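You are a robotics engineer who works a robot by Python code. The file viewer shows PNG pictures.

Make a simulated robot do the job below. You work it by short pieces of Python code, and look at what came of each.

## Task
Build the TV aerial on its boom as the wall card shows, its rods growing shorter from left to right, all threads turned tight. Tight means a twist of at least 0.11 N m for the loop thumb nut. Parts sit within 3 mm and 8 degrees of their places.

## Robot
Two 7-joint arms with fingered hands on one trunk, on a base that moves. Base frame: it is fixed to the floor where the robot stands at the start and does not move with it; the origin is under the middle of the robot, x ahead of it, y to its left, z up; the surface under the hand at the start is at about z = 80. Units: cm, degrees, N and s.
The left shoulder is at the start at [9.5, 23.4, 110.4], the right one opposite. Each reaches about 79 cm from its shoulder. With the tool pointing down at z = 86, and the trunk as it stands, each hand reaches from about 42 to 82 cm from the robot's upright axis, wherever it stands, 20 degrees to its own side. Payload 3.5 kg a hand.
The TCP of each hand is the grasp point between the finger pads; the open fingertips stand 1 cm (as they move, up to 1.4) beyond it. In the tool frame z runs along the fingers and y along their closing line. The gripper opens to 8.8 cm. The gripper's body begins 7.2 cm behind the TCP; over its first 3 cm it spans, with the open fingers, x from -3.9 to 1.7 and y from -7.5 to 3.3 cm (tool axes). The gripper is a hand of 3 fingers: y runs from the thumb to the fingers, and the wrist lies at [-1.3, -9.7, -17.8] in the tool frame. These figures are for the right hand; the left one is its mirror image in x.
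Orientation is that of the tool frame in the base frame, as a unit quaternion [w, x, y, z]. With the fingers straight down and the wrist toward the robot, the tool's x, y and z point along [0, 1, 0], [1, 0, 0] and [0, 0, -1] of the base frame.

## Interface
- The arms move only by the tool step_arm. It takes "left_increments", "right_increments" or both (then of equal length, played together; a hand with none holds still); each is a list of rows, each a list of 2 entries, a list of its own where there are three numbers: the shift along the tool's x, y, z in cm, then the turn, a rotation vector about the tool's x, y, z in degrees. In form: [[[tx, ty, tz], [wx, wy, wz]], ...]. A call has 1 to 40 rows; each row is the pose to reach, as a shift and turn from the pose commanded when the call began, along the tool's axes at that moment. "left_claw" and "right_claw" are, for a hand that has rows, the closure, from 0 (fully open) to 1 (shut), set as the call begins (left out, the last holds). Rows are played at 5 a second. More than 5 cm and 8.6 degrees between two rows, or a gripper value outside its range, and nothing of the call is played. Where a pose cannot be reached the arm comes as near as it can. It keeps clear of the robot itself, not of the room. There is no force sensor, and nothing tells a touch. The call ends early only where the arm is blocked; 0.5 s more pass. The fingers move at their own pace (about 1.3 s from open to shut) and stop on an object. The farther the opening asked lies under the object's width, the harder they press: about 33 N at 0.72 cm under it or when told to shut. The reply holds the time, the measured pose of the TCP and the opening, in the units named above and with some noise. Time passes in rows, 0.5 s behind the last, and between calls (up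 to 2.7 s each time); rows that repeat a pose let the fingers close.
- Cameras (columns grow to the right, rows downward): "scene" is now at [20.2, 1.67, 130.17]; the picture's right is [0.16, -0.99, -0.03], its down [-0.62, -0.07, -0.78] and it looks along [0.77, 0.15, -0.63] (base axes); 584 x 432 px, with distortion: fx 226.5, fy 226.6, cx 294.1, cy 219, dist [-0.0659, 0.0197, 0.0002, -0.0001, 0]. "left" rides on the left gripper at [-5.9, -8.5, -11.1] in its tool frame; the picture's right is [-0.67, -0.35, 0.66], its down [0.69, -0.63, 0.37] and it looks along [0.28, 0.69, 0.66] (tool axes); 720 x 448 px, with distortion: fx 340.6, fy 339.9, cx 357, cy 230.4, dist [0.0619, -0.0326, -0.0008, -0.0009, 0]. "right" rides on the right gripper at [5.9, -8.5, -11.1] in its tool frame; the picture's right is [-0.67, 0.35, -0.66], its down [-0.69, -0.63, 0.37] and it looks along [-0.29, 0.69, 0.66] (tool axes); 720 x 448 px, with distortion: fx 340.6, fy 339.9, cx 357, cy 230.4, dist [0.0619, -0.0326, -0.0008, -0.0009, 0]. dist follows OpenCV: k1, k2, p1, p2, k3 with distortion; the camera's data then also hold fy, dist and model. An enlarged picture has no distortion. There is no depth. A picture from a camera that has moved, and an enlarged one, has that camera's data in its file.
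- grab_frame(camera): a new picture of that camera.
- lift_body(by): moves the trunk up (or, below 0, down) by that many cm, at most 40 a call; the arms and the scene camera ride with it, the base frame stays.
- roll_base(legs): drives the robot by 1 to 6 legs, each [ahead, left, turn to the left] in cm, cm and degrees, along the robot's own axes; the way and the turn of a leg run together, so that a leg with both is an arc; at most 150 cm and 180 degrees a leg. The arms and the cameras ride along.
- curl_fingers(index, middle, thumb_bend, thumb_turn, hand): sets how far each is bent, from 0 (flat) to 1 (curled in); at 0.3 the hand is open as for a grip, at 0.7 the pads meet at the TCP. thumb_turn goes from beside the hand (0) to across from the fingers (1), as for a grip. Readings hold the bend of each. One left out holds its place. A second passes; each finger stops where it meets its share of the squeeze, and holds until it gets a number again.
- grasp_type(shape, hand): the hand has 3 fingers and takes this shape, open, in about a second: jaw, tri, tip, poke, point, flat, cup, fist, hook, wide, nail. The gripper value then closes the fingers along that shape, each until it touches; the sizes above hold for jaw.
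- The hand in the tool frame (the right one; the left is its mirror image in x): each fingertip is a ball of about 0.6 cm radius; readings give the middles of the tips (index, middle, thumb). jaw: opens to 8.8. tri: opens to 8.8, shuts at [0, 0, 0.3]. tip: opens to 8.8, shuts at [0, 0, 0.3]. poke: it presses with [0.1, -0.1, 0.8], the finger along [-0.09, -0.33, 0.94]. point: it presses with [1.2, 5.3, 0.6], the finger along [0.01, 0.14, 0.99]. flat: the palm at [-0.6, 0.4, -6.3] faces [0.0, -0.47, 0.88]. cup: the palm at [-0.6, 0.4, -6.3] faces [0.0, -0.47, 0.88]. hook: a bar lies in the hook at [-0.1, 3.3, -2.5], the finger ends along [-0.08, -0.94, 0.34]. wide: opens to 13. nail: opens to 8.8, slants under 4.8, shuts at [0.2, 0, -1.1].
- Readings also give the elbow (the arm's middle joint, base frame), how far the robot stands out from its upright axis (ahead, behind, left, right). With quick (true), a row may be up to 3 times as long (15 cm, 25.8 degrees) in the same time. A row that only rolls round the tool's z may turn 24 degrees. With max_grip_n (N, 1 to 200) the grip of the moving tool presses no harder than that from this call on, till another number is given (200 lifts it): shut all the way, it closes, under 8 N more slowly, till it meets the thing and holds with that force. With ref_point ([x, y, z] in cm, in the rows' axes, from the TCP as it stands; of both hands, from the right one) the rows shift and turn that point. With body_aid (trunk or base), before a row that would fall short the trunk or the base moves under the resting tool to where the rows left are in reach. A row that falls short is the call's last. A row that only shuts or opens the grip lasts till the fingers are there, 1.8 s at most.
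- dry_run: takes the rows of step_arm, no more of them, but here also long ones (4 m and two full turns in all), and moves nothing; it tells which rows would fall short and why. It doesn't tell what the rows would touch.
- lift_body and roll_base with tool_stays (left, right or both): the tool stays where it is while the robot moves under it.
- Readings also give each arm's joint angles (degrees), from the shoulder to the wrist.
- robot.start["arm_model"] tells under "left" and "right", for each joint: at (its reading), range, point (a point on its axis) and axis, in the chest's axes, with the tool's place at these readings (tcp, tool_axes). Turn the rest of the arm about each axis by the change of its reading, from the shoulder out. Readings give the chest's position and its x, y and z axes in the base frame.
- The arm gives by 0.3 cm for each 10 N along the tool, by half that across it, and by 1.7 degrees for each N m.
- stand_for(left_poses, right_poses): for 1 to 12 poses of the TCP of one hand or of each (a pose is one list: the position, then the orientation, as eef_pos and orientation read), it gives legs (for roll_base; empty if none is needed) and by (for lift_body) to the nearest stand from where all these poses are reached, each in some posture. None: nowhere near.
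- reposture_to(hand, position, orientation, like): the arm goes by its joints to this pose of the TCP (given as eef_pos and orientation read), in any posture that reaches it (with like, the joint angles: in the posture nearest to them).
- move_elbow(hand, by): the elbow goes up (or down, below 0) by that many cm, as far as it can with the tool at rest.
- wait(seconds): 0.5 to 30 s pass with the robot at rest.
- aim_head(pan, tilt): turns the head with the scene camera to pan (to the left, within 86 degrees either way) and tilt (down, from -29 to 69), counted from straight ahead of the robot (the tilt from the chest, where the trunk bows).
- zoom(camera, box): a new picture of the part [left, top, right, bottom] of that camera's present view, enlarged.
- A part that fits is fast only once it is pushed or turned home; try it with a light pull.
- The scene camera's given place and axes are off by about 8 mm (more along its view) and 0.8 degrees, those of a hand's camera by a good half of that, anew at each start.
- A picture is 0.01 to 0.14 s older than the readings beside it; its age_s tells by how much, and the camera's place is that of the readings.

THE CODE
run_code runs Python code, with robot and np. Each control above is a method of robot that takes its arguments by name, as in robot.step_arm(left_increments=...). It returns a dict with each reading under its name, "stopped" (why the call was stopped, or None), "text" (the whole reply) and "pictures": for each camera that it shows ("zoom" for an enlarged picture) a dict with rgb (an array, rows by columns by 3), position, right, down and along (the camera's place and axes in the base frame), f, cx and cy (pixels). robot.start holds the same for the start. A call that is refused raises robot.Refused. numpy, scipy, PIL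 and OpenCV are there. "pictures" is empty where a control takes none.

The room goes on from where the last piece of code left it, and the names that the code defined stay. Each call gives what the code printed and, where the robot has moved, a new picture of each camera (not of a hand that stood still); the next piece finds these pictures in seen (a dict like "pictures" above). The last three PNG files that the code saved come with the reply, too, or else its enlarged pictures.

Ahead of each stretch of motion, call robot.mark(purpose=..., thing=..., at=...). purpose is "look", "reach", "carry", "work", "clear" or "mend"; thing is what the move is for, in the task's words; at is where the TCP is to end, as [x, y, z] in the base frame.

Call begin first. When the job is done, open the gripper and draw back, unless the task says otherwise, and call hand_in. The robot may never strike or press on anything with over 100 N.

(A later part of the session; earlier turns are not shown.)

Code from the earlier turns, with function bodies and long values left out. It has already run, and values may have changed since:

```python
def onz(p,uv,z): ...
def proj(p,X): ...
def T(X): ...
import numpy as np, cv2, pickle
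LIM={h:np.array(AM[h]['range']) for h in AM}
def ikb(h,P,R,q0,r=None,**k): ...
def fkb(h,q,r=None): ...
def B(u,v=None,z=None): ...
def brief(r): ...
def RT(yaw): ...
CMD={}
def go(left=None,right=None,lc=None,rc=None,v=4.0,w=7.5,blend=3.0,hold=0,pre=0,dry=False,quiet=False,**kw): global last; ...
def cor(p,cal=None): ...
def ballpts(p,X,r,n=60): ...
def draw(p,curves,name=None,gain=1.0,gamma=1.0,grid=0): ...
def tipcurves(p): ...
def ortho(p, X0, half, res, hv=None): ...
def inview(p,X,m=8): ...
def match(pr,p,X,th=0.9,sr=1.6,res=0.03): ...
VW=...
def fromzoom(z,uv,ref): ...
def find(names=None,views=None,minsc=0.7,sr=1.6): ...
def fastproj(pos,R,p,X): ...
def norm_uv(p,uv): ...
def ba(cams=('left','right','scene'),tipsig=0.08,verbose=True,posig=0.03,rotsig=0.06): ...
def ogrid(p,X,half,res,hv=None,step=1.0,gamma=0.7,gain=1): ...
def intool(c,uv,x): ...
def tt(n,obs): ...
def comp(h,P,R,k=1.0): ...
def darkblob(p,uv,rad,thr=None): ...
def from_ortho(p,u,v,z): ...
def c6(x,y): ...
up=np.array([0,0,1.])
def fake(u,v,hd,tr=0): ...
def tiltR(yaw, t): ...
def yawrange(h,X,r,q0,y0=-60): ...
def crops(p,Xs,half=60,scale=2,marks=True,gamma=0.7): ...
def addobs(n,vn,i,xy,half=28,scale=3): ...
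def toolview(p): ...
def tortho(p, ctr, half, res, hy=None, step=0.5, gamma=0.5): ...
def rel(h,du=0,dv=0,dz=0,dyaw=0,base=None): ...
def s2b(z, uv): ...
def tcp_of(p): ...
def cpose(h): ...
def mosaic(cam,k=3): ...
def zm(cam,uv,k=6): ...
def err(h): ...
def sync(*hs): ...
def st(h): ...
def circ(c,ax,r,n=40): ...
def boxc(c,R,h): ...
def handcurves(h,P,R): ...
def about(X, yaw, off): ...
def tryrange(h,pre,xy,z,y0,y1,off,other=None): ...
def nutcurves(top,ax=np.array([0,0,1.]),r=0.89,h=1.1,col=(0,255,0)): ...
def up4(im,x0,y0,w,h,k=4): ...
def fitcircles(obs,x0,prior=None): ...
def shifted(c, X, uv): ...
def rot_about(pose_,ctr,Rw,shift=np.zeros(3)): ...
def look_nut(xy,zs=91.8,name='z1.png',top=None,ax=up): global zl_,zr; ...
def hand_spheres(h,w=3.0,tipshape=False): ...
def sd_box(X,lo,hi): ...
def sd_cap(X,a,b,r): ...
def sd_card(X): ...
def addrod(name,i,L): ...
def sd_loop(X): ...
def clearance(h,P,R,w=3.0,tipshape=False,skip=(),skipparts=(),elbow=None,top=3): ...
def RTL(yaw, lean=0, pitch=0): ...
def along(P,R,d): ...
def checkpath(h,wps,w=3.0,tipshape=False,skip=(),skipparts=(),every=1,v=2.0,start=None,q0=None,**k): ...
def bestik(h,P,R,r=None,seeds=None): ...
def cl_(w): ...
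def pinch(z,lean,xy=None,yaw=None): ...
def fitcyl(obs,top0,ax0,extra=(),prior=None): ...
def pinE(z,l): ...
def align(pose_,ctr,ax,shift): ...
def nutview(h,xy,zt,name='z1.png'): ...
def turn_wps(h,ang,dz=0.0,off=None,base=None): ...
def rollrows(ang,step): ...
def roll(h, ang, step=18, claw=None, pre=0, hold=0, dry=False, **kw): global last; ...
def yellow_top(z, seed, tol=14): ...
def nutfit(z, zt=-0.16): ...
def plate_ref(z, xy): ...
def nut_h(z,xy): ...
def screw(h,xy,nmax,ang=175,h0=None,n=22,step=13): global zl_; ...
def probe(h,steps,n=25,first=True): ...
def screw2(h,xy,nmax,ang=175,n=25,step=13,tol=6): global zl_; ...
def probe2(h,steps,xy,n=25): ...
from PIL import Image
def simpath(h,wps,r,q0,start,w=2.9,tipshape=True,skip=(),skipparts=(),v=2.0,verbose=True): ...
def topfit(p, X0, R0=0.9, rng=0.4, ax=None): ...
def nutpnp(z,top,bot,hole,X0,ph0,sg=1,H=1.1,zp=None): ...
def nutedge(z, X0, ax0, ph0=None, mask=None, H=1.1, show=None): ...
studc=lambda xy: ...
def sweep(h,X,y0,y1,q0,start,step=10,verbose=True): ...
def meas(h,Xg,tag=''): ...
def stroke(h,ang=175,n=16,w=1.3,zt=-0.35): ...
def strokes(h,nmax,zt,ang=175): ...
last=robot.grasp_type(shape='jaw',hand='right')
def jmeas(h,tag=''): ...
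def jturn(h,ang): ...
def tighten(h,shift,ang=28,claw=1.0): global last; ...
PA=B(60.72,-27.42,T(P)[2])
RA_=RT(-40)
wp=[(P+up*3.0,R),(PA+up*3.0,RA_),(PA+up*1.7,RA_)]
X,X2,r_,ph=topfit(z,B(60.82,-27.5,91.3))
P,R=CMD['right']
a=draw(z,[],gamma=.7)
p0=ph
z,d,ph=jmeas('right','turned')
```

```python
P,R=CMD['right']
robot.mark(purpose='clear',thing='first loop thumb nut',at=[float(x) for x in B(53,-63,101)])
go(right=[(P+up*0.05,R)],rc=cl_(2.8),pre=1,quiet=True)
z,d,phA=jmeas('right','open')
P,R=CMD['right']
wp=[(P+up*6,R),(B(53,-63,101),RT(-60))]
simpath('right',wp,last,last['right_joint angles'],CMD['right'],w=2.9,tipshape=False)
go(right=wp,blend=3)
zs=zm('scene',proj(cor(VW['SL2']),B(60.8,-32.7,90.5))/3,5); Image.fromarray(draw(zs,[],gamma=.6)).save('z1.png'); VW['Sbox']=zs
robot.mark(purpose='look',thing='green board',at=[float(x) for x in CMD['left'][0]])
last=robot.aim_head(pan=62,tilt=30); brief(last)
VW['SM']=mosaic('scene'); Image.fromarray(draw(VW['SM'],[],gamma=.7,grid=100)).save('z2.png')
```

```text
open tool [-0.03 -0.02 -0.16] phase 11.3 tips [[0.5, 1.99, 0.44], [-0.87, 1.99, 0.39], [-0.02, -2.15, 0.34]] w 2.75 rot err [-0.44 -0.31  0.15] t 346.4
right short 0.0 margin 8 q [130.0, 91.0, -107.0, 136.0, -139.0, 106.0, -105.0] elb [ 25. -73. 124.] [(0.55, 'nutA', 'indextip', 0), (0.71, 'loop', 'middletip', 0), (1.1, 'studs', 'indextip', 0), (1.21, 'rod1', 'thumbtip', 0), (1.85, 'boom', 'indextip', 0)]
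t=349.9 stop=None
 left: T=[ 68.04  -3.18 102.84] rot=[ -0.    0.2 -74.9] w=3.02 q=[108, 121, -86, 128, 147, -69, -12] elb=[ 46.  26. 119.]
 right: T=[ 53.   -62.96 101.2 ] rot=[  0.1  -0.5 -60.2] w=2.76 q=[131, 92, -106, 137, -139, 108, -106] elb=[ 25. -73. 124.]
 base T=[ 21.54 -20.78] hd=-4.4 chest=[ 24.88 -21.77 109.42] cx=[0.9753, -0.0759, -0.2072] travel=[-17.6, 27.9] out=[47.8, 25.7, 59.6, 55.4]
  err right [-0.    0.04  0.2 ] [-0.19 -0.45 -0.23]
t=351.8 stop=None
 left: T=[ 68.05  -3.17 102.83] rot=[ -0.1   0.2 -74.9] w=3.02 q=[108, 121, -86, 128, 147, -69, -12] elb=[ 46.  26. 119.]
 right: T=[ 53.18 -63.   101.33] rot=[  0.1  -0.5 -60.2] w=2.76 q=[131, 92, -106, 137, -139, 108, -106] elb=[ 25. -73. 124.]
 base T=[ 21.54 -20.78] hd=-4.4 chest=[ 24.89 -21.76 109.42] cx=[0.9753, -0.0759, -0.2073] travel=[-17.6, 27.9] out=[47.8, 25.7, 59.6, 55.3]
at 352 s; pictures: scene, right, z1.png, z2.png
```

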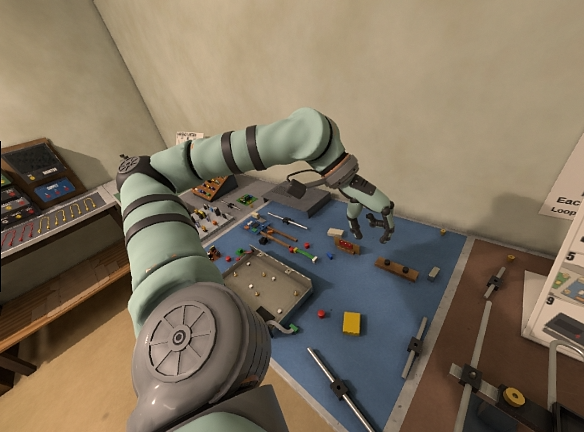

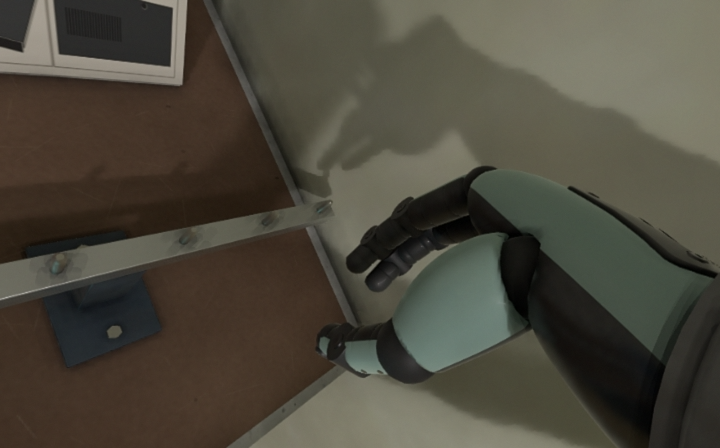

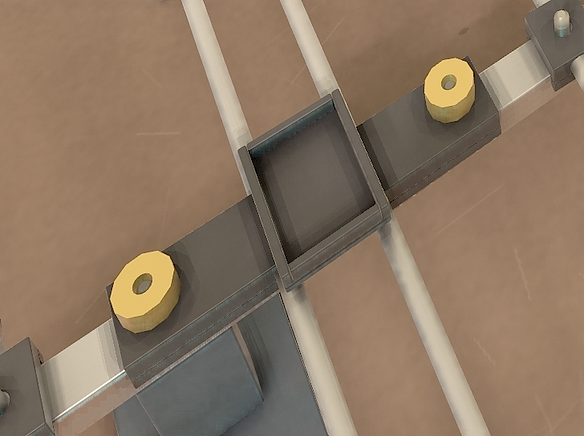

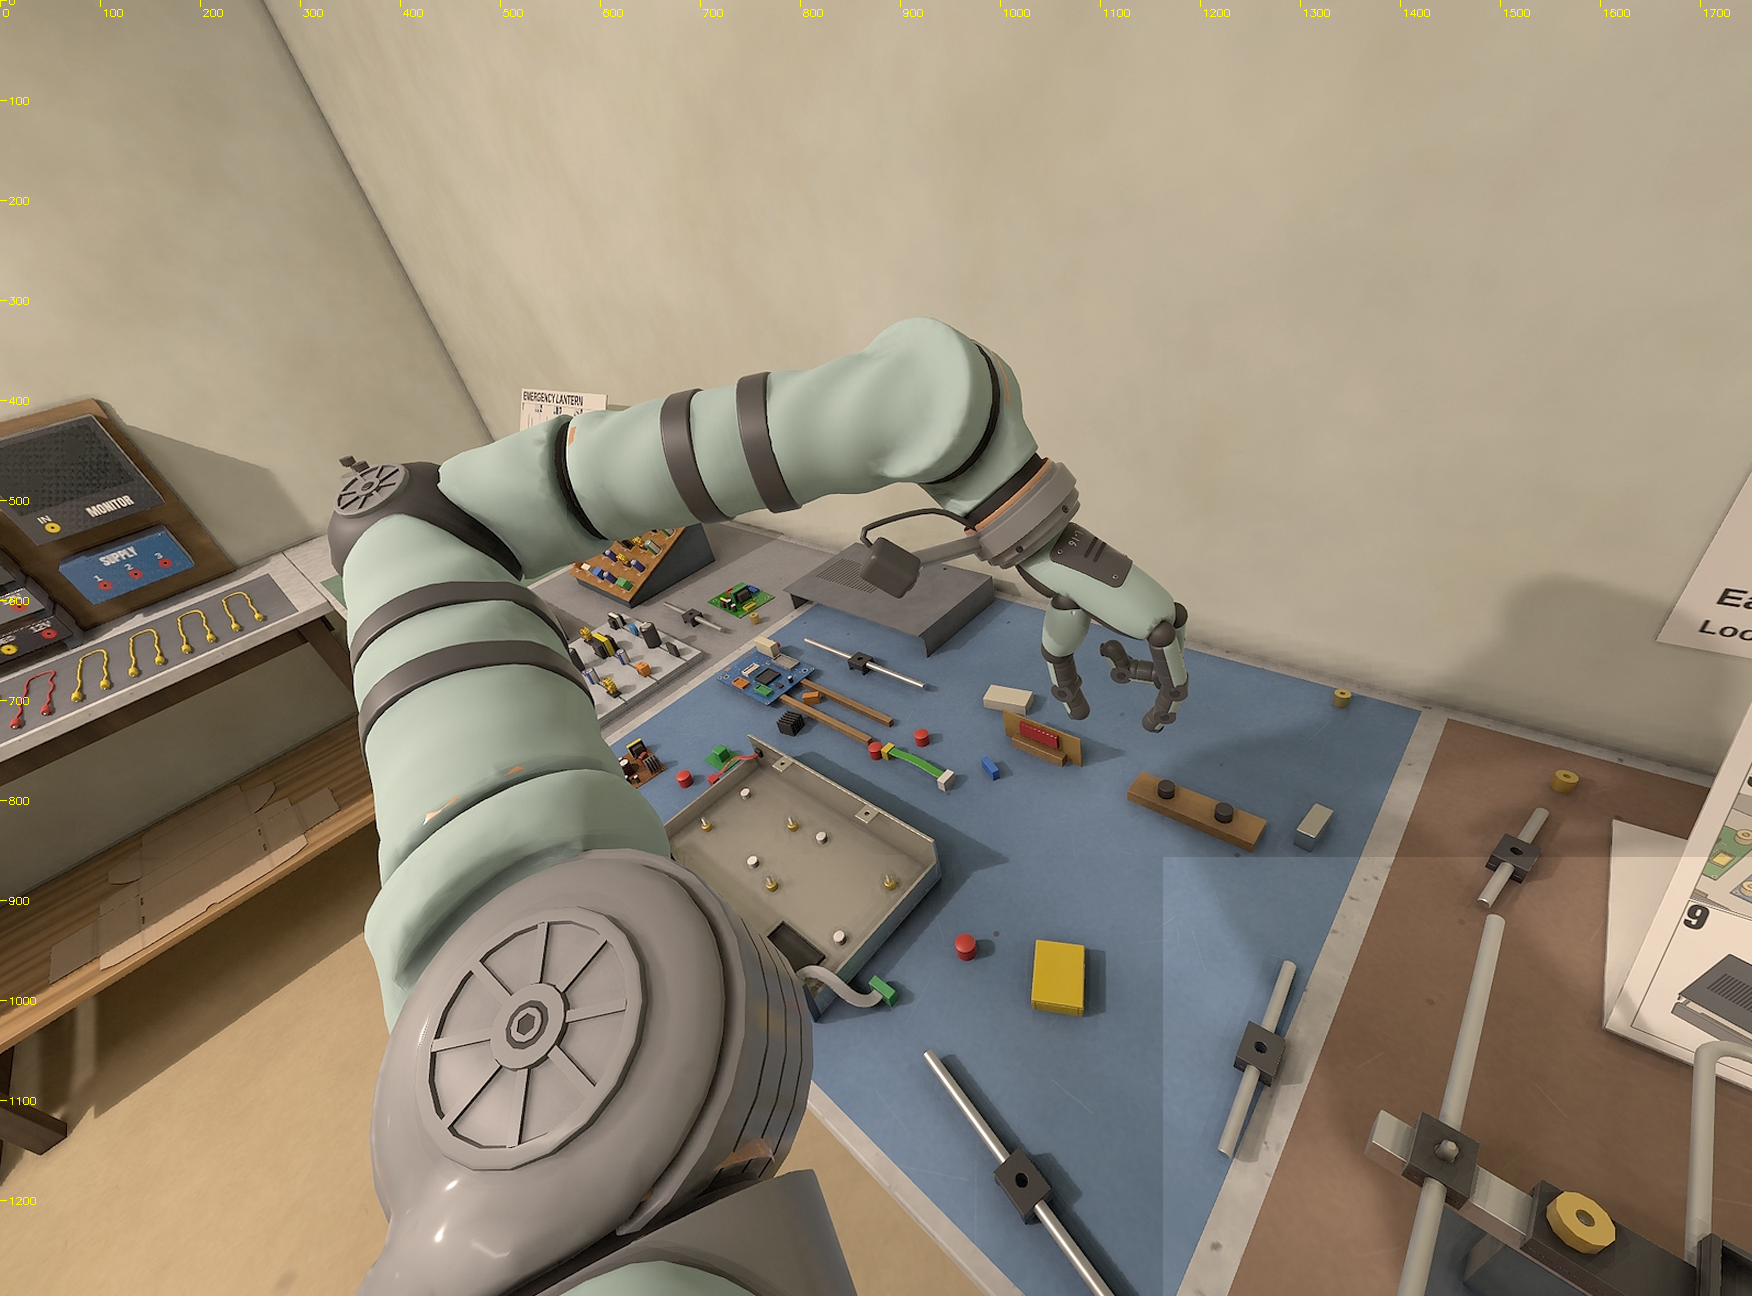

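```python
zs=zm('scene',(240,254),7); VW['Sb1']=zs
ims=[draw(zs,[],gamma=.7,grid=50)]
Image.fromarray(cv2.resize(ims[0],None,fx=2,fy=2,interpolation=cv2.INTER_CUBIC)).save('z1.png')
Xb=B(61,42,80.5)
out=[]
for k,p in VW.items():
    if p['rgb'].shape[0]<1000: continue
    c=cor(p)
    if inview(c,Xb,20):
        d=np.linalg.norm(c['position']-Xb); out.append((round(d,1),k,T(c['position']).round(0)))
print(sorted(out,key=lambda x:x[0]))
ks=[o[1] for o in sorted(out,key=lambda x:x[0])][:6]
tiles=[ogrid(cor(VW[k]),B(59,44,80.2),9,0.04,step=2) for k in ks]
while len(tiles)<6: tiles.append(tiles[0]*0)
Image.fromarray(np.vstack([np.hstack(tiles[:3]),np.hstack(tiles[3:])])).save('z2.png'); print(ks)
```

```text
[(np.float64(81.1), 'SM', array([ 39., -18., 131.]))]
['SM']
at 352 s; pictures: z1.png, z2.png
```

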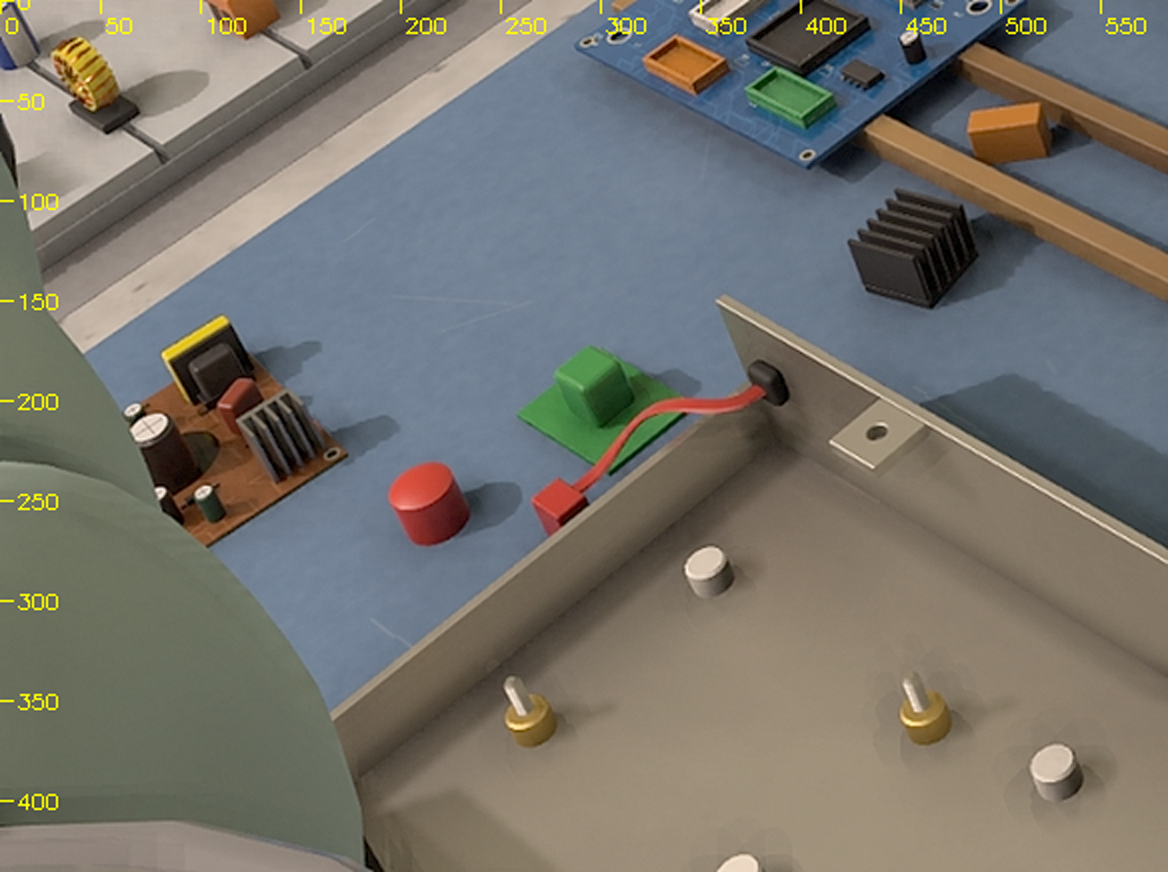

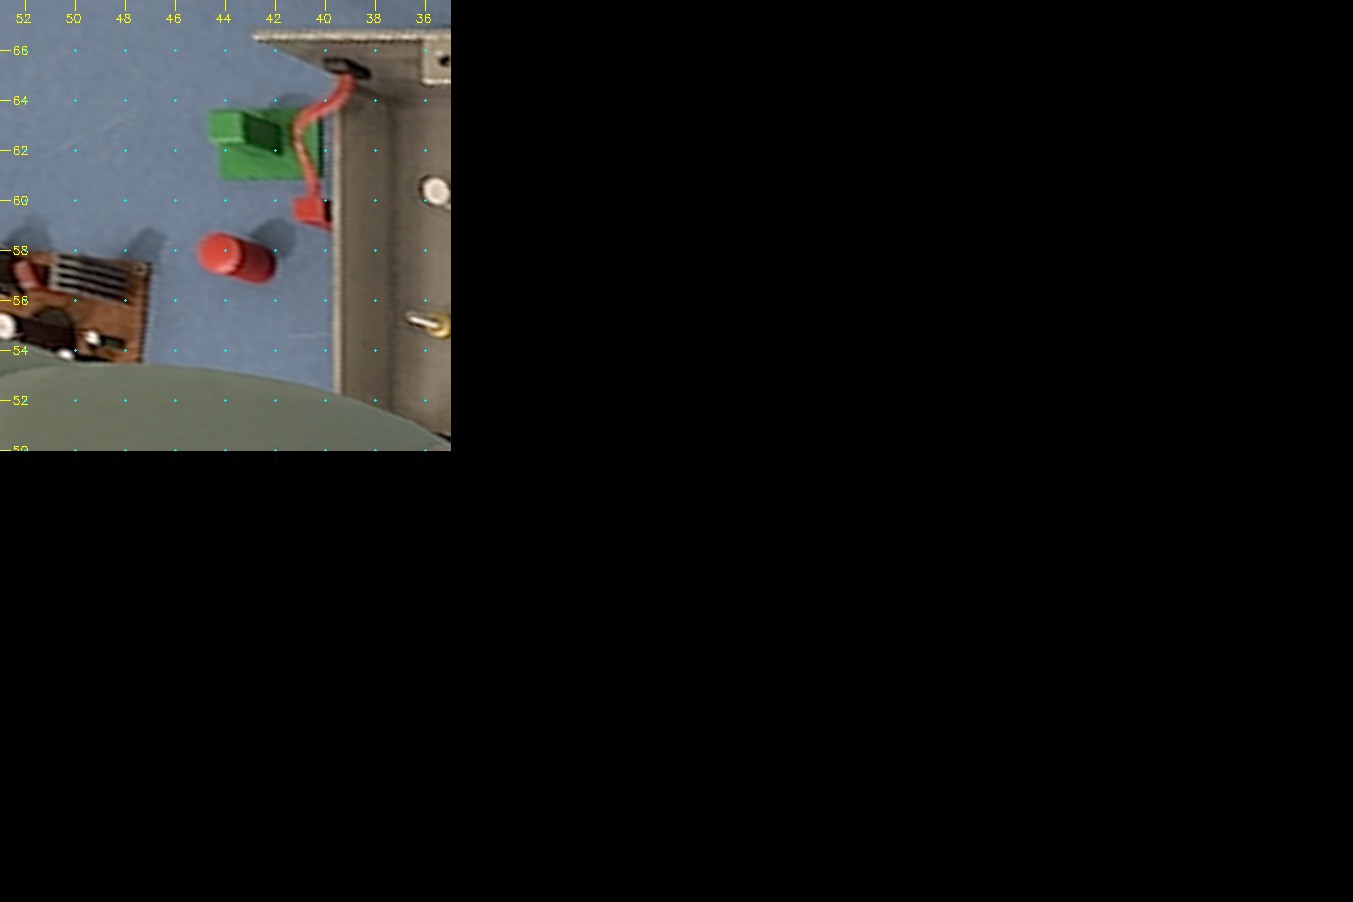

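```python
c=cor(VW['Sb1'])
for n,uv,z in [('plate FL',(259,207),80.2),('plate FR',(305,235),80.2),('plate BR',(344,203),80.2),('cap bottom',(219,260),80.0),('plug',(280,250),81.0),('panel corner',(360,149),84),('grommet',(383,191),82.3)]:
    print(n,T(onz(c,uv,z)))
for z in (81.3,81.5,81.7,81.9): print(z,[T(onz(c,uv,z)).round(2) for uv in [(277,189),(296,173),(313,183),(297,197)]])
ql=np.array(last['left_joint angles'])
qa=simpath('left',[(B(64,20,100),RT(10)),(B(62.2,42.2,90),RT(90)),(B(62.2,42.2,81.5),RT(90))],last,ql,CMD['left'],skip=('table','misc','chassis'))
for y in (0,-180):
    simpath('left',[(B(62.2,42.2,95),RT(90)),(B(70,5,100),RT(45 if y==0 else -30)),(B(60.85,-32.73,97),RT(0 if y==0 else -150)),(B(60.85,-32.73,91.5),RT(y))],last,qa,(B(62.2,42.2,81.5),RT(90)),w=1.3,skip=('table','misc','chassis'))
```

```text
plate FL [60.86 44.03 80.2 ]
plate FR [60.97 40.14 80.2 ]
plate BR [63.52 40.21 80.2 ]
cap bottom [57.51 42.89 80.  ]
plug [59.29 39.5  81.  ]
panel corner [64.53 38.27 84.  ]
grommet [64.12 36.74 82.3 ]
81.3 [array([61.71, 42.97, 81.3 ]), array([63.  , 43.06, 81.3 ]), array([63.02, 41.62, 81.3 ]), array([61.93, 41.52, 81.3 ])]
81.5 [array([61.62, 42.72, 81.5 ]), array([62.9 , 42.82, 81.5 ]), array([62.93, 41.38, 81.5 ]), array([61.83, 41.28, 81.5 ])]
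81.7 [array([61.53, 42.48, 81.7 ]), array([62.8 , 42.58, 81.7 ]), array([62.83, 41.14, 81.7 ]), array([61.74, 41.04, 81.7 ])]
81.9 [array([61.44, 42.24, 81.9 ]), array([62.71, 42.33, 81.9 ]), array([62.73, 40.9 , 81.9 ]), array([61.65, 40.8 , 81.9 ])]
left short 43.3 margin 3 q [167.0, 144.0, -129.0, 42.0, -161.0, 108.0, 169.0] elb [ 43.  27. 105.] []
left short 73.8 margin 3 q [167.0, 144.0, -144.0, 141.0, -161.0, 140.0, 169.0] elb [ 44.  27. 104.] [(-0.5, 'loop', 'indextip', 49), (1.73, 'boom', 'indextip', 49)]
left short 43.0 margin 3 q [120.0, 37.0, -108.0, 90.0, -51.0, 85.0, 46.0] elb [ 66.  -8. 121.] [(-0.5, 'loop', 'indextip', 62), (1.73, 'boom', 'indextip', 62)]
at 352 s; pictures: none, as the robot has not moved
```

```python
def allik(h,P,R,r=None,n=60,seed=0):
    rg=np.random.default_rng(seed); out=[]
    for i in range(n):
        q0=rg.uniform(LIM[h][:,0]+10,LIM[h][:,1]-10); q0[:4]=np.array([100,60,-80,90])+rg.normal(size=4)*[25,30,35,20]
        q,a,b=ikb(h,P,R,q0,r=r,it=80)
        if a+b<0.2:
            m=np.minimum(q-LIM[h][:,0],LIM[h][:,1]-q).min(); out.append((round(m),q.round(0).astype(int).tolist(),T(fkb(h,q,r)[2][3]).round(0).tolist()))
    return sorted(out,reverse=True)
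for X,y in [((62.2,42.2,81.5),90),((60.85,-32.73,91.5),0),((60.85,-32.73,91.5),180)]:
    s=allik('left',B(*X),RT(y)); print(X,y,len(s))
    for sg in (1,-1):
        for x in [x for x in s if x[1][5]*sg>0][:4]: print('   ',x)
```

```text
(62.2, 42.2, 81.5) 90 36
    (23, [55, 124, -105, 100, -127, 49, -69], [44.0, 26.0, 122.0])
    (23, [50, 124, -102, 101, -126, 48, -68], [45.0, 26.0, 122.0])
    (23, [48, 124, -100, 101, -125, 48, -68], [45.0, 25.0, 122.0])
    (23, [25, 124, -82, 101, -120, 42, -63], [47.0, 24.0, 123.0])
    (43, [29, 26, 86, 101, 6, -112, 53], [51.0, 10.0, 84.0])
    (39, [6, 32, 68, 100, 36, -125, 86], [42.0, 17.0, 85.0])
    (38, [2, 34, 65, 100, 41, -126, 92], [40.0, 19.0, 85.0])
    (38, [-6, 38, 59, 100, 50, -126, 100], [37.0, 21.0, 87.0])
(60.85, -32.73, 91.5) 0 37
    (20, [145, 26, -119, 124, -118, 73, -58], [57.0, -14.0, 131.0])
    (20, [142, 28, -116, 124, -122, 79, -60], [59.0, -13.0, 130.0])
    (20, [137, 30, -112, 124, -126, 85, -63], [61.0, -12.0, 129.0])
    (19, [128, 33, -103, 125, -136, 98, -72], [64.0, -11.0, 125.0])
    (13, [157, 18, -129, 124, 102, -54, 159], [51.0, -17.0, 134.0])
    (12, [158, 17, -130, 124, 102, -53, 158], [51.0, -17.0, 134.0])
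    (11, [152, 22, -125, 124, 102, -62, 161], [54.0, -16.0, 133.0])
    (11, [152, 22, -125, 124, 102, -62, 161], [54.0, -16.0, 133.0])
(60.85, -32.73, 91.5) 180 45
    (54, [108, 39, -92, 90, -68, 94, 53], [68.0, -6.0, 116.0])
    (54, [107, 39, -90, 90, -70, 95, 53], [68.0, -6.0, 115.0])
    (54, [104, 39, -85, 90, -75, 98, 54], [68.0, -6.0, 114.0])
    (54, [103, 39, -84, 90, -76, 99, 55], [68.0, -6.0, 114.0])
    (7, [140, 23, -140, 89, -149, -80, -115], [60.0, -15.0, 128.0])
    (6, [87, 34, -60, 89, 158, -119, -44], [68.0, -6.0, 106.0])
    (6, [87, 34, -61, 89, 158, -119, -45], [68.0, -6.0, 106.0])
    (6, [83, 31, -55, 89, 158, -126, -38], [67.0, -6.0, 104.0])
at 352 s; pictures: none, as the robot has not moved
```

```python
for X,y in [((61,-1.7,81),120),((61,-1.7,81),-60),((61,-1.7,81),210),((60.85,-32.73,91.8),90),((60.85,-32.73,91.8),-90),((82,38.6,81.5),0),((60.82,-49.15,90),-90),((56.5,42,81),70),((48,43,81),80),((60.82,-42.75,91.5),-30)]:
    s=allik('left',B(*X),RT(y),n=40); print(X,y,len(s))
    for sg in (1,-1):
        for x in [x for x in s if x[1][5]*sg>0 and x[2][2]>100][:2]: print('   ',x)
```

```text
(61, -1.7, 81) 120 21
    (15, [112, 70, -128, 129, -106, 93, 0], [65.0, 10.0, 119.0])
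    (15, [108, 72, -123, 129, -110, 98, -2], [65.0, 11.0, 118.0])
    (15, [64, 75, -70, 129, 145, -140, -95], [62.0, 17.0, 106.0])
    (15, [64, 75, -70, 129, 145, -140, -96], [62.0, 17.0, 106.0])
(61, -1.7, 81) -60 16
    (5, [-61, 103, 35, 138, -130, 21, -164], [46.0, 27.0, 116.0])
    (4, [-32, 83, 16, 140, -122, 44, 168], [41.0, 30.0, 107.0])
    (6, [-60, 102, 34, 138, 61, -21, 26], [46.0, 27.0, 116.0])
    (5, [-57, 101, 31, 139, 63, -22, 24], [46.0, 27.0, 116.0])
(61, -1.7, 81) 210 31
    (25, [21, 81, -23, 119, -99, 102, 52], [53.0, 25.0, 103.0])
    (24, [32, 89, -39, 120, -89, 91, 53], [54.0, 24.0, 108.0])
    (19, [38, 92, -47, 120, 145, -87, -76], [55.0, 24.0, 109.0])
    (18, [58, 95, -71, 121, 146, -79, -83], [56.0, 23.0, 112.0])
(60.85, -32.73, 91.8) 90 13
    (40, [127, 20, -107, 89, -95, 119, -31], [62.0, -17.0, 123.0])
    (36, [130, 19, -111, 89, -89, 115, -31], [61.0, -17.0, 124.0])
(60.85, -32.73, 91.8) -90 38
    (14, [142, 46, -133, 125, -110, 5, -132], [61.0, -4.0, 131.0])
    (14, [121, 57, -108, 125, -106, 30, -158], [66.0, 2.0, 123.0])
    (19, [132, 53, -121, 125, 86, -17, 38], [64.0, -0.0, 127.0])
    (19, [128, 55, -116, 125, 88, -23, 38], [65.0, 1.0, 125.0])
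(82, 38.6, 81.5) 0 34
    (48, [8, 99, -39, 55, -33, 36, 124], [50.0, 27.0, 111.0])
    (47, [10, 100, -43, 55, -31, 36, 123], [50.0, 27.0, 112.0])
    (11, [81, 100, -136, 55, -150, -36, -66], [54.0, 24.0, 115.0])
    (11, [-1, 96, -23, 55, 153, -38, -31], [49.0, 27.0, 110.0])
(60.82, -49.15, 90) -90 38
    (20, [139, 17, -127, 92, -18, 9, 150], [58.0, -18.0, 127.0])
    (17, [141, 15, -130, 92, 8, 9, 127], [57.0, -19.0, 127.0])
    (51, [113, 28, -95, 93, 99, -40, 34], [66.0, -12.0, 117.0])
    (51, [113, 28, -95, 93, 99, -41, 34], [66.0, -12.0, 117.0])
(56.5, 42, 81) 70 28
    (13, [65, 134, -123, 109, -151, 32, -62], [39.0, 26.0, 123.0])
    (13, [65, 134, -124, 109, -151, 32, -62], [38.0, 26.0, 123.0])
    (17, [-14, 130, -70, 110, -2, -22, -155], [50.0, 21.0, 125.0])
    (16, [50, 131, -114, 109, 38, -28, 146], [41.0, 25.0, 124.0])
(48, 43, 81) 80 28
    (14, [-19, 130, -78, 115, 150, 29, 35], [50.0, 21.0, 124.0])
    (5, [67, 142, -133, 113, -157, 33, -54], [34.0, 25.0, 124.0])
    (15, [13, 129, -101, 115, -1, -26, -157], [46.0, 23.0, 125.0])
    (9, [59, 138, -130, 113, 32, -29, 153], [37.0, 25.0, 125.0])
(60.82, -42.75, 91.5) -30 30
    (24, [121, 28, -96, 111, -140, 84, -97], [64.0, -13.0, 121.0])
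    (21, [149, 17, -124, 110, -115, 45, -71], [54.0, -18.0, 131.0])
    (33, [137, 24, -112, 111, 89, -63, 132], [60.0, -16.0, 128.0])
    (33, [136, 24, -111, 111, 89, -65, 132], [60.0, -15.0, 127.0])
at 352 s; pictures: none, as the robot has not moved
```

```python
for wp in ([(B(66,22,99),RT(10)),(B(62.2,42.2,90),RT(90)),(B(62.2,42.2,81.5),RT(90))],
           [(B(72,10,100),RT(20)),(B(70,30,98),RT(80)),(B(62.2,42.2,90),RT(90)),(B(62.2,42.2,81.5),RT(90))],
           [(B(72,30,100),RT(-30)),(B(68,44,98),RT(40)),(B(62.2,42.2,90),RT(90)),(B(62.2,42.2,81.5),RT(90))]):
    go(left=wp,dry=True)
    simpath('left',wp,last,ql,CMD['left'],skip=('table','misc','chassis'))
s=allik('left',B(62.2,42.2,81.5),RT(90),n=150)
for x in [x for x in s if x[1][5]<0 and x[2][2]>100][:10]: print(x)
```

```text
rows 26 left hand would fall short: row 8, 9, 10, 11, 12, 13, 14, 15, 16, 17, 18, 19, 20, 21, 22, 23, 24, 25, 26 (row 8: joint 2 at its end (1 is at the shoulder); short by 1.5 cm and 5.0 degrees; another posture of the arm reaches the last pose; with body_aid the robot looks for a place from which the rows are in reach)
left fingertips at the last pose, as now bent (base frame): [[48.6, 58.9, 81.3], [48.4, 56.4, 85.6], [49.7, 54.8, 81.3]]
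left short 43.3 margin 3 q [167.0, 144.0, -129.0, 42.0, -161.0, 108.0, 169.0] elb [ 43.  27. 105.] []
rows 29 every row is in reach
left fingertips at the last pose, as now bent (base frame): [[48.6, 58.9, 81.3], [48.4, 56.4, 85.6], [49.7, 54.8, 81.3]]
left short 0.0 margin 6 q [71.0, 126.0, -117.0, 100.0, 78.0, -54.0, 135.0] elb [ 43.  26. 121.] []
rows 29 every row is in reach
left fingertips at the last pose, as now bent (base frame): [[48.6, 58.9, 81.3], [48.4, 56.4, 85.6], [49.7, 54.8, 81.3]]
left short 0.0 margin 4 q [34.0, 124.0, -90.0, 101.0, 80.0, -44.0, 138.0] elb [ 46.  25. 122.] []
(23, [58, 124, -107, 100, 79, -50, 136], [44.0, 26.0, 121.0])
(23, [58, 124, -108, 100, 79, -50, 136], [44.0, 26.0, 121.0])
(23, [53, 124, -104, 100, 79, -49, 137], [44.0, 26.0, 122.0])
(23, [47, 124, -99, 101, 80, -47, 137], [45.0, 25.0, 122.0])
(23, [41, 124, -95, 101, 80, -46, 138], [45.0, 25.0, 122.0])
(23, [38, 124, -92, 101, 80, -45, 138], [46.0, 25.0, 122.0])
(23, [25, 124, -82, 101, 81, -42, 139], [47.0, 24.0, 123.0])
(23, [17, 124, -76, 101, 82, -39, 139], [47.0, 24.0, 123.0])
(23, [17, 124, -76, 100, 82, -39, 139], [47.0, 24.0, 123.0])
(22, [6, 125, -68, 100, 82, -36, 140], [48.0, 23.0, 123.0])
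at 352 s; pictures: scene
```

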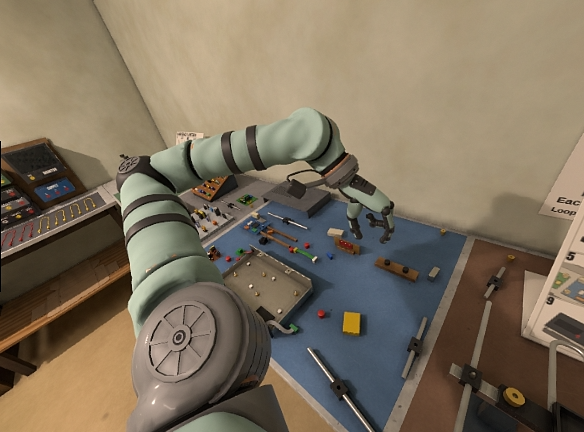

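```python
wpin=[(B(73,10,100),RT(20)),(B(70,30,97),RT(80)),(B(62.2,42.2,88),RT(90)),(B(62.2,42.2,81.5),RT(90))]
qa=simpath('left',wpin,last,ql,CMD['left'],skip=('table','misc','chassis'))
S=(B(62.2,42.2,81.5),RT(90))
for name,wp in {'a':[(B(62.2,42.2,90),RT(90)),(B(72,20,98),RT(40)),(B(70,-10,98),RT(0)),(B(60.85,-32.73,95),RT(0)),(B(60.85,-32.73,91.5),RT(0))],
  'b':[(B(62.2,42.2,90),RT(90)),(B(72,25,98),RT(30)),(B(70,0,98),RT(-25)),(B(60.85,-32.73,95),RT(0)),(B(60.85,-32.73,91.5),RT(0))],
  'c':[(B(62.2,42.2,90),RT(90)),(B(74,25,98),RT(30)),(B(72,0,98),RT(-60)),(B(64,-22,98),RT(-130)),(B(60.85,-32.73,95),RT(-180)),(B(60.85,-32.73,91.5),RT(-180))]}.items():
    print(name); simpath('left',wp,last,qa,S,w=1.3,skip=('table','misc','chassis'))
    go(left=wpin+wp,dry=True,v=6,w=12)
```

```text
left short 0.0 margin 8 q [71.0, 126.0, -117.0, 100.0, 78.0, -54.0, 135.0] elb [ 43.  26. 121.] []
a
left short 30.5 margin 3 q [-63.0, 144.0, 83.0, 138.0, 83.0, -73.0, 139.0] elb [ 61.  11. 121.] [(-0.5, 'loop', 'indextip', 47), (1.73, 'boom', 'indextip', 47)]
rows 34 every row is in reach
left fingertips at the last pose, as now bent (base frame): [[69.2, -15.3, 91.4], [66.7, -15.2, 95.7], [65.1, -16.4, 91.4]]
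b
left short 30.5 margin 3 q [-63.0, 144.0, 83.0, 138.0, 83.0, -73.0, 139.0] elb [ 61.  11. 121.] [(-0.5, 'loop', 'indextip', 49), (1.73, 'boom', 'indextip', 49)]
rows 36 left hand would fall short: row 30, 31, 33, 34, 35, 36 (row 30: joint 2, 4 at its end (1 is at the shoulder); short by 1.9 cm and 1.0 degrees; another posture of the arm reaches the last pose; with body_aid the robot looks for a place from which the rows are in reach)
left fingertips at the last pose, as now bent (base frame): [[69.2, -15.3, 91.4], [66.7, -15.2, 95.7], [65.1, -16.4, 91.4]]
c
left short 1.3 margin 3 q [86.0, 34.0, -60.0, 89.0, 158.0, -120.0, -43.0] elb [ 68.  -6. 105.] [(-0.5, 'loop', 'indextip', 61), (1.73, 'boom', 'indextip', 61)]
rows 43 every row is in reach
left fingertips at the last pose, as now bent (base frame): [[65.1, -16.4, 91.4], [67.7, -16.6, 95.7], [69.2, -15.3, 91.4]]
at 352 s; pictures: scene
```

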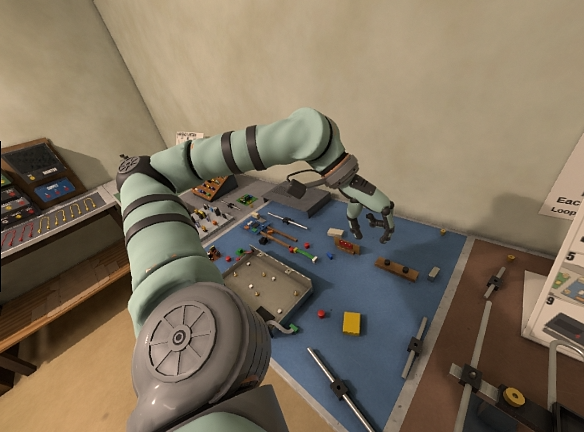

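```python
robot.mark(purpose='reach',thing='green board',at=[float(x) for x in B(62.2,42.0,81.4)])
go(left=[(B(73,10,100),RT(20)),(B(70,30,97),RT(80)),(B(62.1,42.0,89),RT(90)),(B(62.1,42.0,85.5),RT(90))],lc=cl_(2.6),max_grip_n=200)
p=mosaic('left'); VW['LM']=p
Image.fromarray(ogrid(cor(p),B(60,43,80.2),9,0.02,step=1)).save('z1.png')
z=zm('left',proj(cor(p),B(62.2,42,80.8))/3,4); VW['Lb1']=z; Image.fromarray(draw(z,[],gamma=.7,grid=50)).save('z2.png')
```

```text
t=358.0 stop=None
 left: T=[62.01 41.89 85.6 ] rot=[-0.4  0.3 90.2] w=2.26 q=[70, 132, -110, 103, 84, -60, 130] elb=[ 40.  26. 123.]
 right: T=[ 53.17 -62.96 101.36] rot=[  0.1  -0.5 -60.2] w=2.76 q=[130, 92, -106, 137, -139, 108, -106] elb=[ 25. -73. 124.]
 base T=[ 21.54 -20.78] hd=-4.4 chest=[ 24.88 -21.72 109.49] cx=[0.9756, -0.0759, -0.2058] travel=[-17.6, 27.9] out=[47.8, 25.7, 76.5, 55.2]
  err left [-0.09 -0.11  0.1 ] [-0.45 -0.06  0.17]
at 358 s; pictures: scene, left, z1.png, z2.png
```

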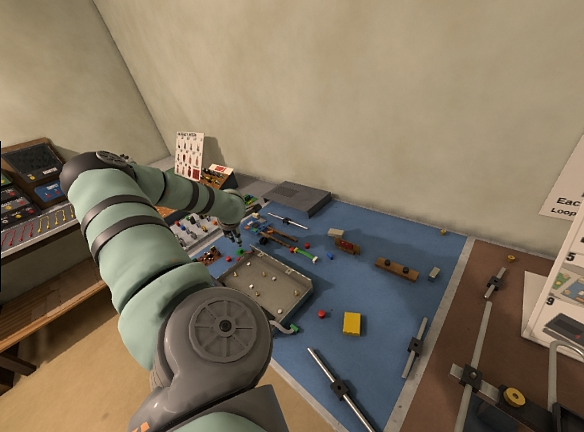

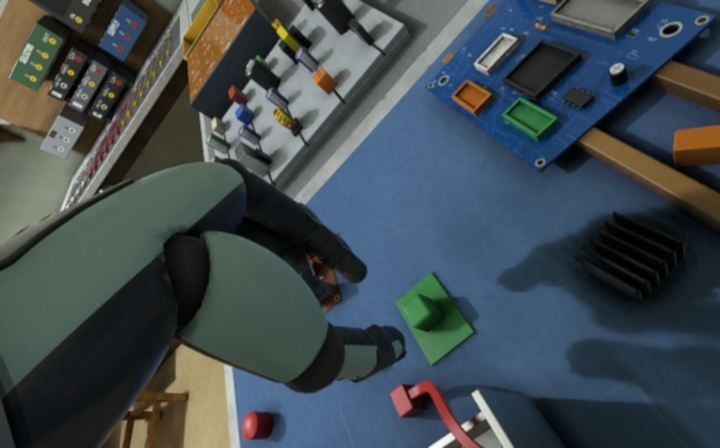

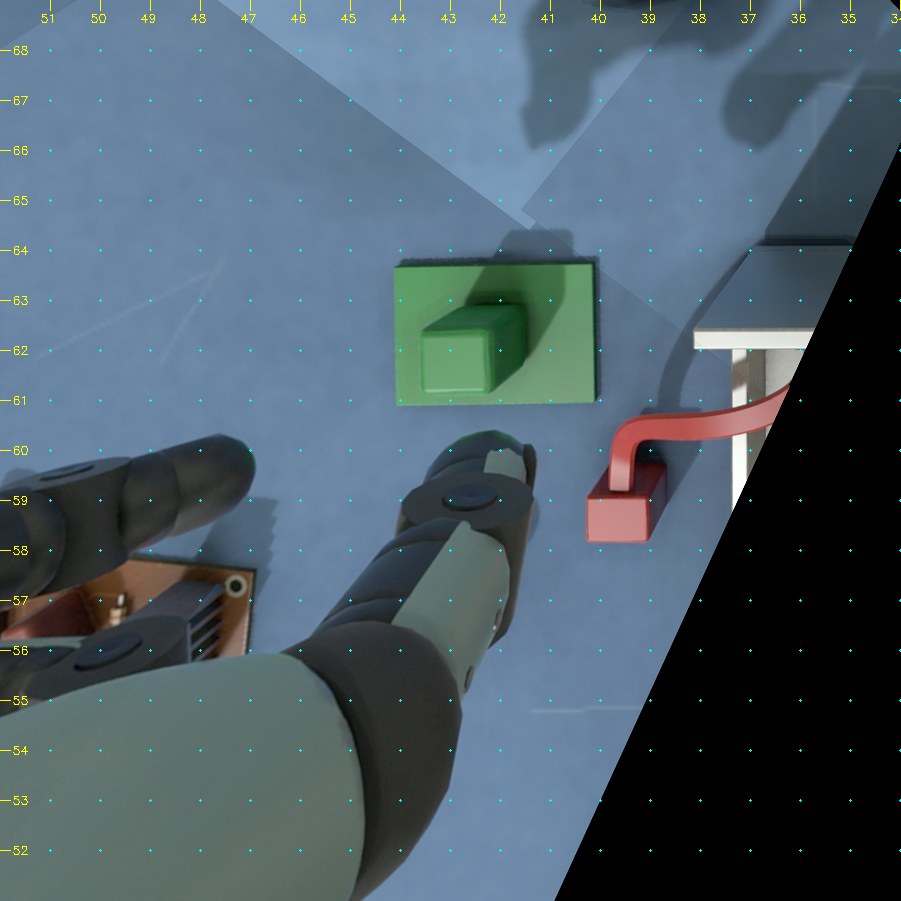

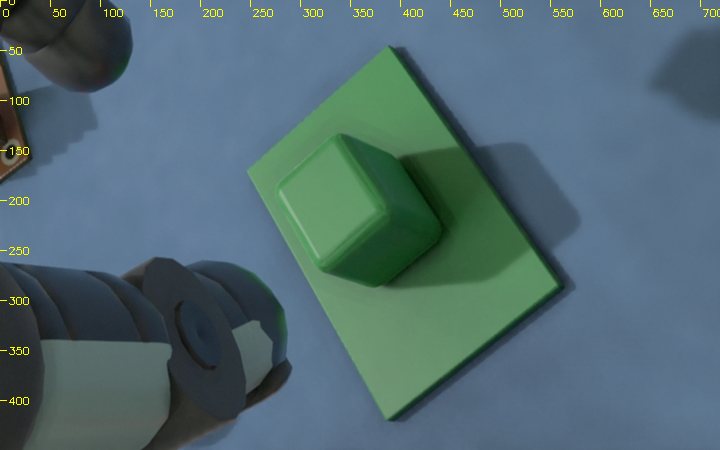

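```python
z=VW['Lb1']; c=cor(z)
cs=[onz(c,uv,80.18) for uv in [(247,172),(390,46),(560,286),(385,419)]]; print([T(x) for x in cs])
ctr=np.mean(cs,0); d=T(cs[0]-cs[3])+T(cs[1]-cs[2]); print(T(ctr),np.degrees(np.arctan2(d[1],d[0])),[np.linalg.norm(cs[i]-cs[i-1]).round(2) for i in range(4)])
P,R=z['tcp']; print(T(P))
tgt=np.r_[ctr[:2],81.35]-R@np.array([0,-0.07,0]); Pc=CMD['left'][0]+tgt-P
go(left=[(Pc+up*2,RT(90.6)),(Pc,RT(90.6))],v=2,blend=1)
z=zm('left',(385,315),4); VW['Lb2']=z
Image.fromarray(np.hstack([draw(cor(z),tipcurves(z),gamma=.7,grid=50),tortho(z,(0,0,-0.17),1.35,0.006,1.35,gamma=.7,step=.25)[:450]])).save('z1.png'); print(z['tips'],T(z['tcp'][0]))
```

```text
[array([60.89, 44.06, 80.18]), array([63.67, 44.1 , 80.18]), array([63.73, 40.15, 80.18]), array([60.95, 40.14, 80.18])]
[62.31 42.11 80.18] 90.83553453779828 [np.float64(3.92), np.float64(2.78), np.float64(3.95), np.float64(2.79)]
[62.08 41.84 85.55]
t=359.2 stop=None
 left: T=[62.19 42.35 81.39] rot=[-0.2 -0.2 90.5] w=2.26 q=[68, 125, -115, 100, 78, -52, 136] elb=[ 43.  26. 121.]
 right: T=[ 53.07 -63.02 101.19] rot=[  0.1  -0.5 -60.2] w=2.76 q=[130, 92, -106, 137, -139, 108, -106] elb=[ 25. -73. 124.]
 base T=[ 21.54 -20.78] hd=-4.4 chest=[ 24.9  -21.7  109.48] cx=[0.9756, -0.076, -0.206] travel=[-17.6, 27.9] out=[47.8, 25.7, 76.9, 55.2]
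  err left [-0.14  0.    0.09] [ 0.03 -0.23 -0.09]
[[ 0.01  1.91  0.38]
 [ 0.8  -0.21 -4.02]
 [ 0.01 -1.99  0.33]] [62.1  42.28 81.23]
at 359 s; pictures: scene, left, z1.png
```

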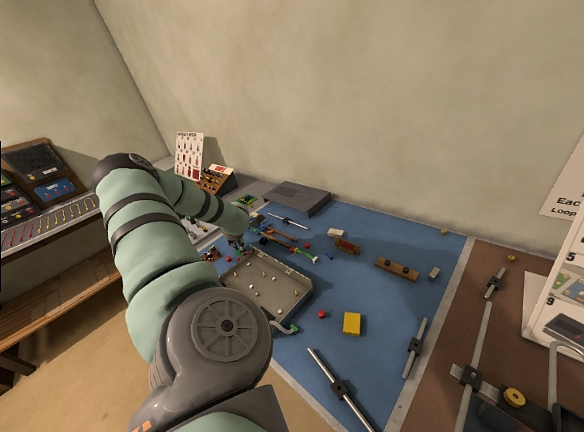

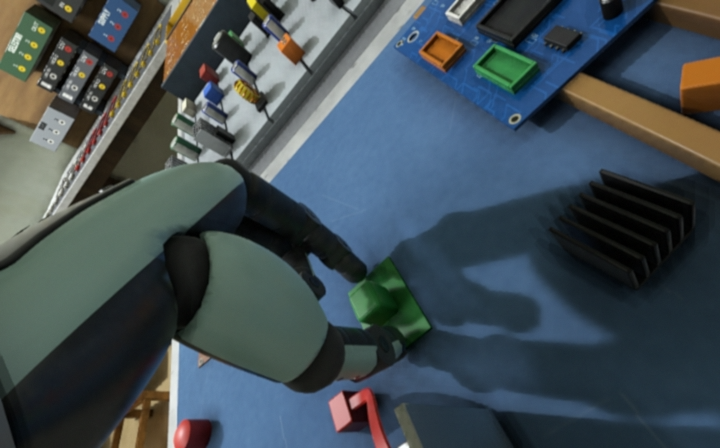

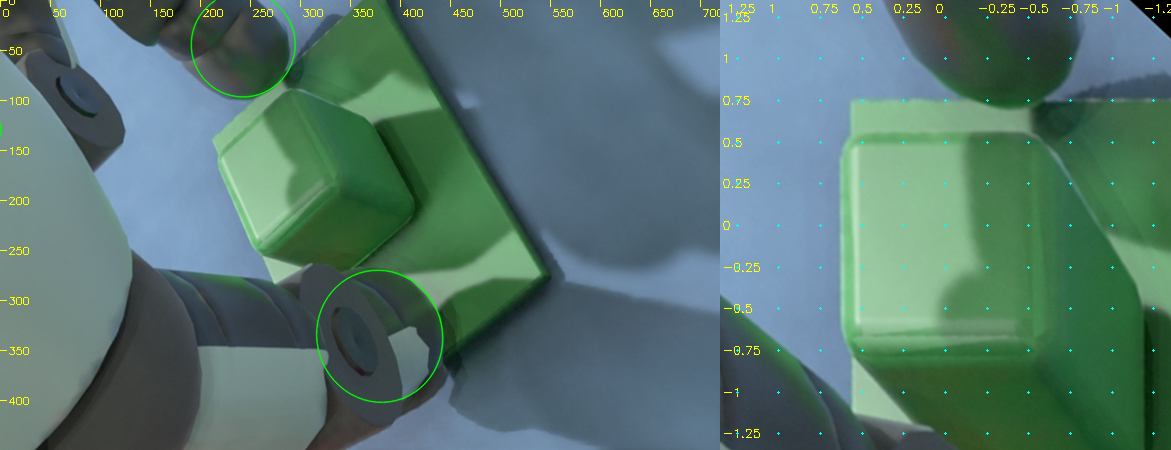

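```python
robot.mark(purpose='carry',thing='green board',at=[float(x) for x in B(60.85,-32.73,91.4)])
go(left=[rel('left',dz=3.5)],lc=cl_(0.8),pre=3,v=1.5,max_grip_n=200)
print(last['left_fingertips'])
z=zm('left',(385,315),4); VW['Lb3']=z
Image.fromarray(draw(cor(z),tipcurves(z),gamma=.7,grid=50)).save('z1.png')
wp=[(B(63,41,91),RT(88)),(B(73,20,98),RT(40)),(B(70,-10,98),RT(0)),(B(60.85,-32.73,96),RT(0)),(B(60.85,-32.73,91.5),RT(0))]
go(left=wp,dry=True)
```

```text
t=361.7 stop=None
 left: T=[62.28 42.33 84.93] rot=[-0.2 -0.2 90.4] w=1.06 q=[71, 131, -112, 102, 83, -59, 131] elb=[ 40.  26. 122.]
 right: T=[ 53.09 -63.03 101.17] rot=[  0.1  -0.5 -60.2] w=2.76 q=[130, 92, -106, 137, -139, 108, -105] elb=[ 25. -73. 124.]
 base T=[ 21.54 -20.78] hd=-4.4 chest=[ 24.64 -21.68 109.73] cx=[0.9759, -0.076, -0.2045] travel=[-17.6, 27.9] out=[47.8, 25.7, 76.4, 55.2]
  err left [-0.05 -0.01  0.13] [ 0.03 -0.23 -0.2 ]
[[-0.63, 0.89, 0.29], [0.69, -0.21, -4.92], [0.16, -0.98, 0.08]]
rows 25 every row is in reach
left fingertips at the last pose, as now bent (base frame): [[68.2, -16.3, 91.4], [66.8, -15.2, 96.6], [66.1, -15.9, 91.6]]
at 362 s; pictures: scene, left, z1.png
```

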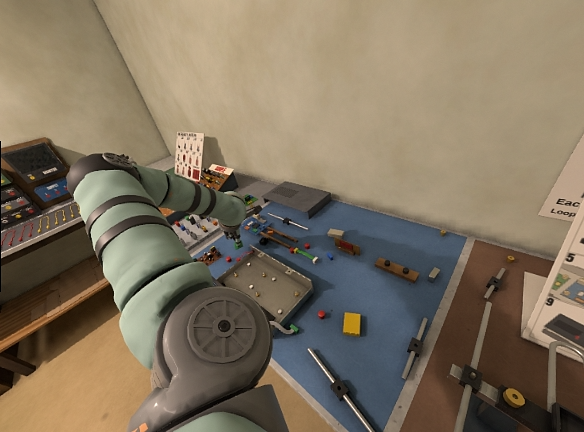

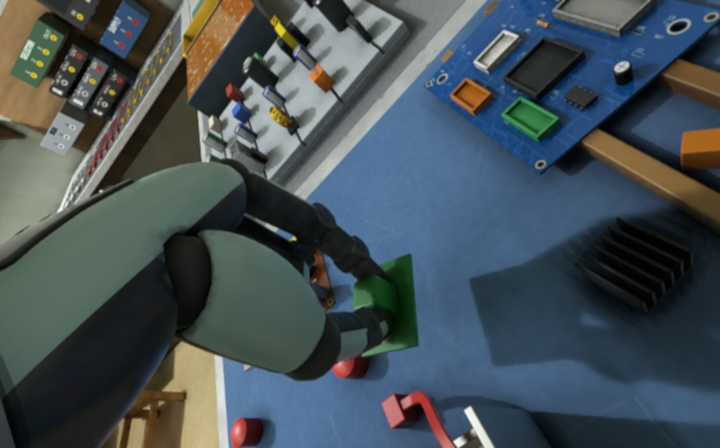

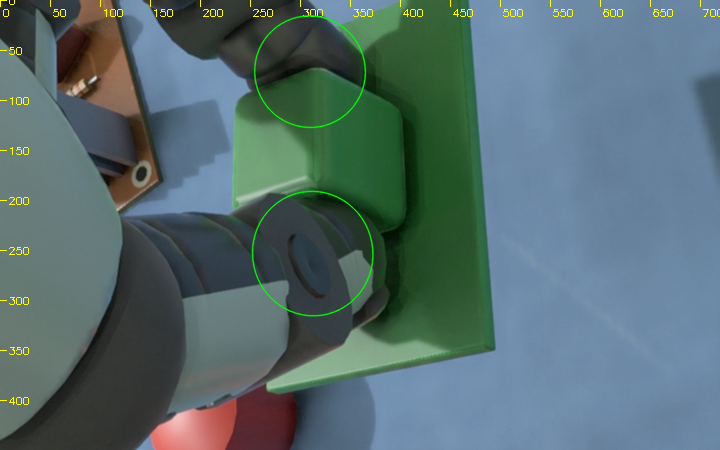

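```python
go(left=[rel('left',dz=0.3)],max_grip_n=7,quiet=True)
print(last['left_fingertips'],last['left_gripper_width'])
z=zm('left',(385,305),3); VW['Lb3']=z
Image.fromarray(cv2.resize(draw(cor(z),tipcurves(z),gamma=.7,grid=50),None,fx=2,fy=2,interpolation=cv2.INTER_CUBIC)).save('z1.png')
```

```text
[[-0.07, 1.01, 0.38], [0.69, -0.21, -4.92], [-0.36, -1.1, 0.15]] 0.95
at 363 s; pictures: scene, left, z1.png
```

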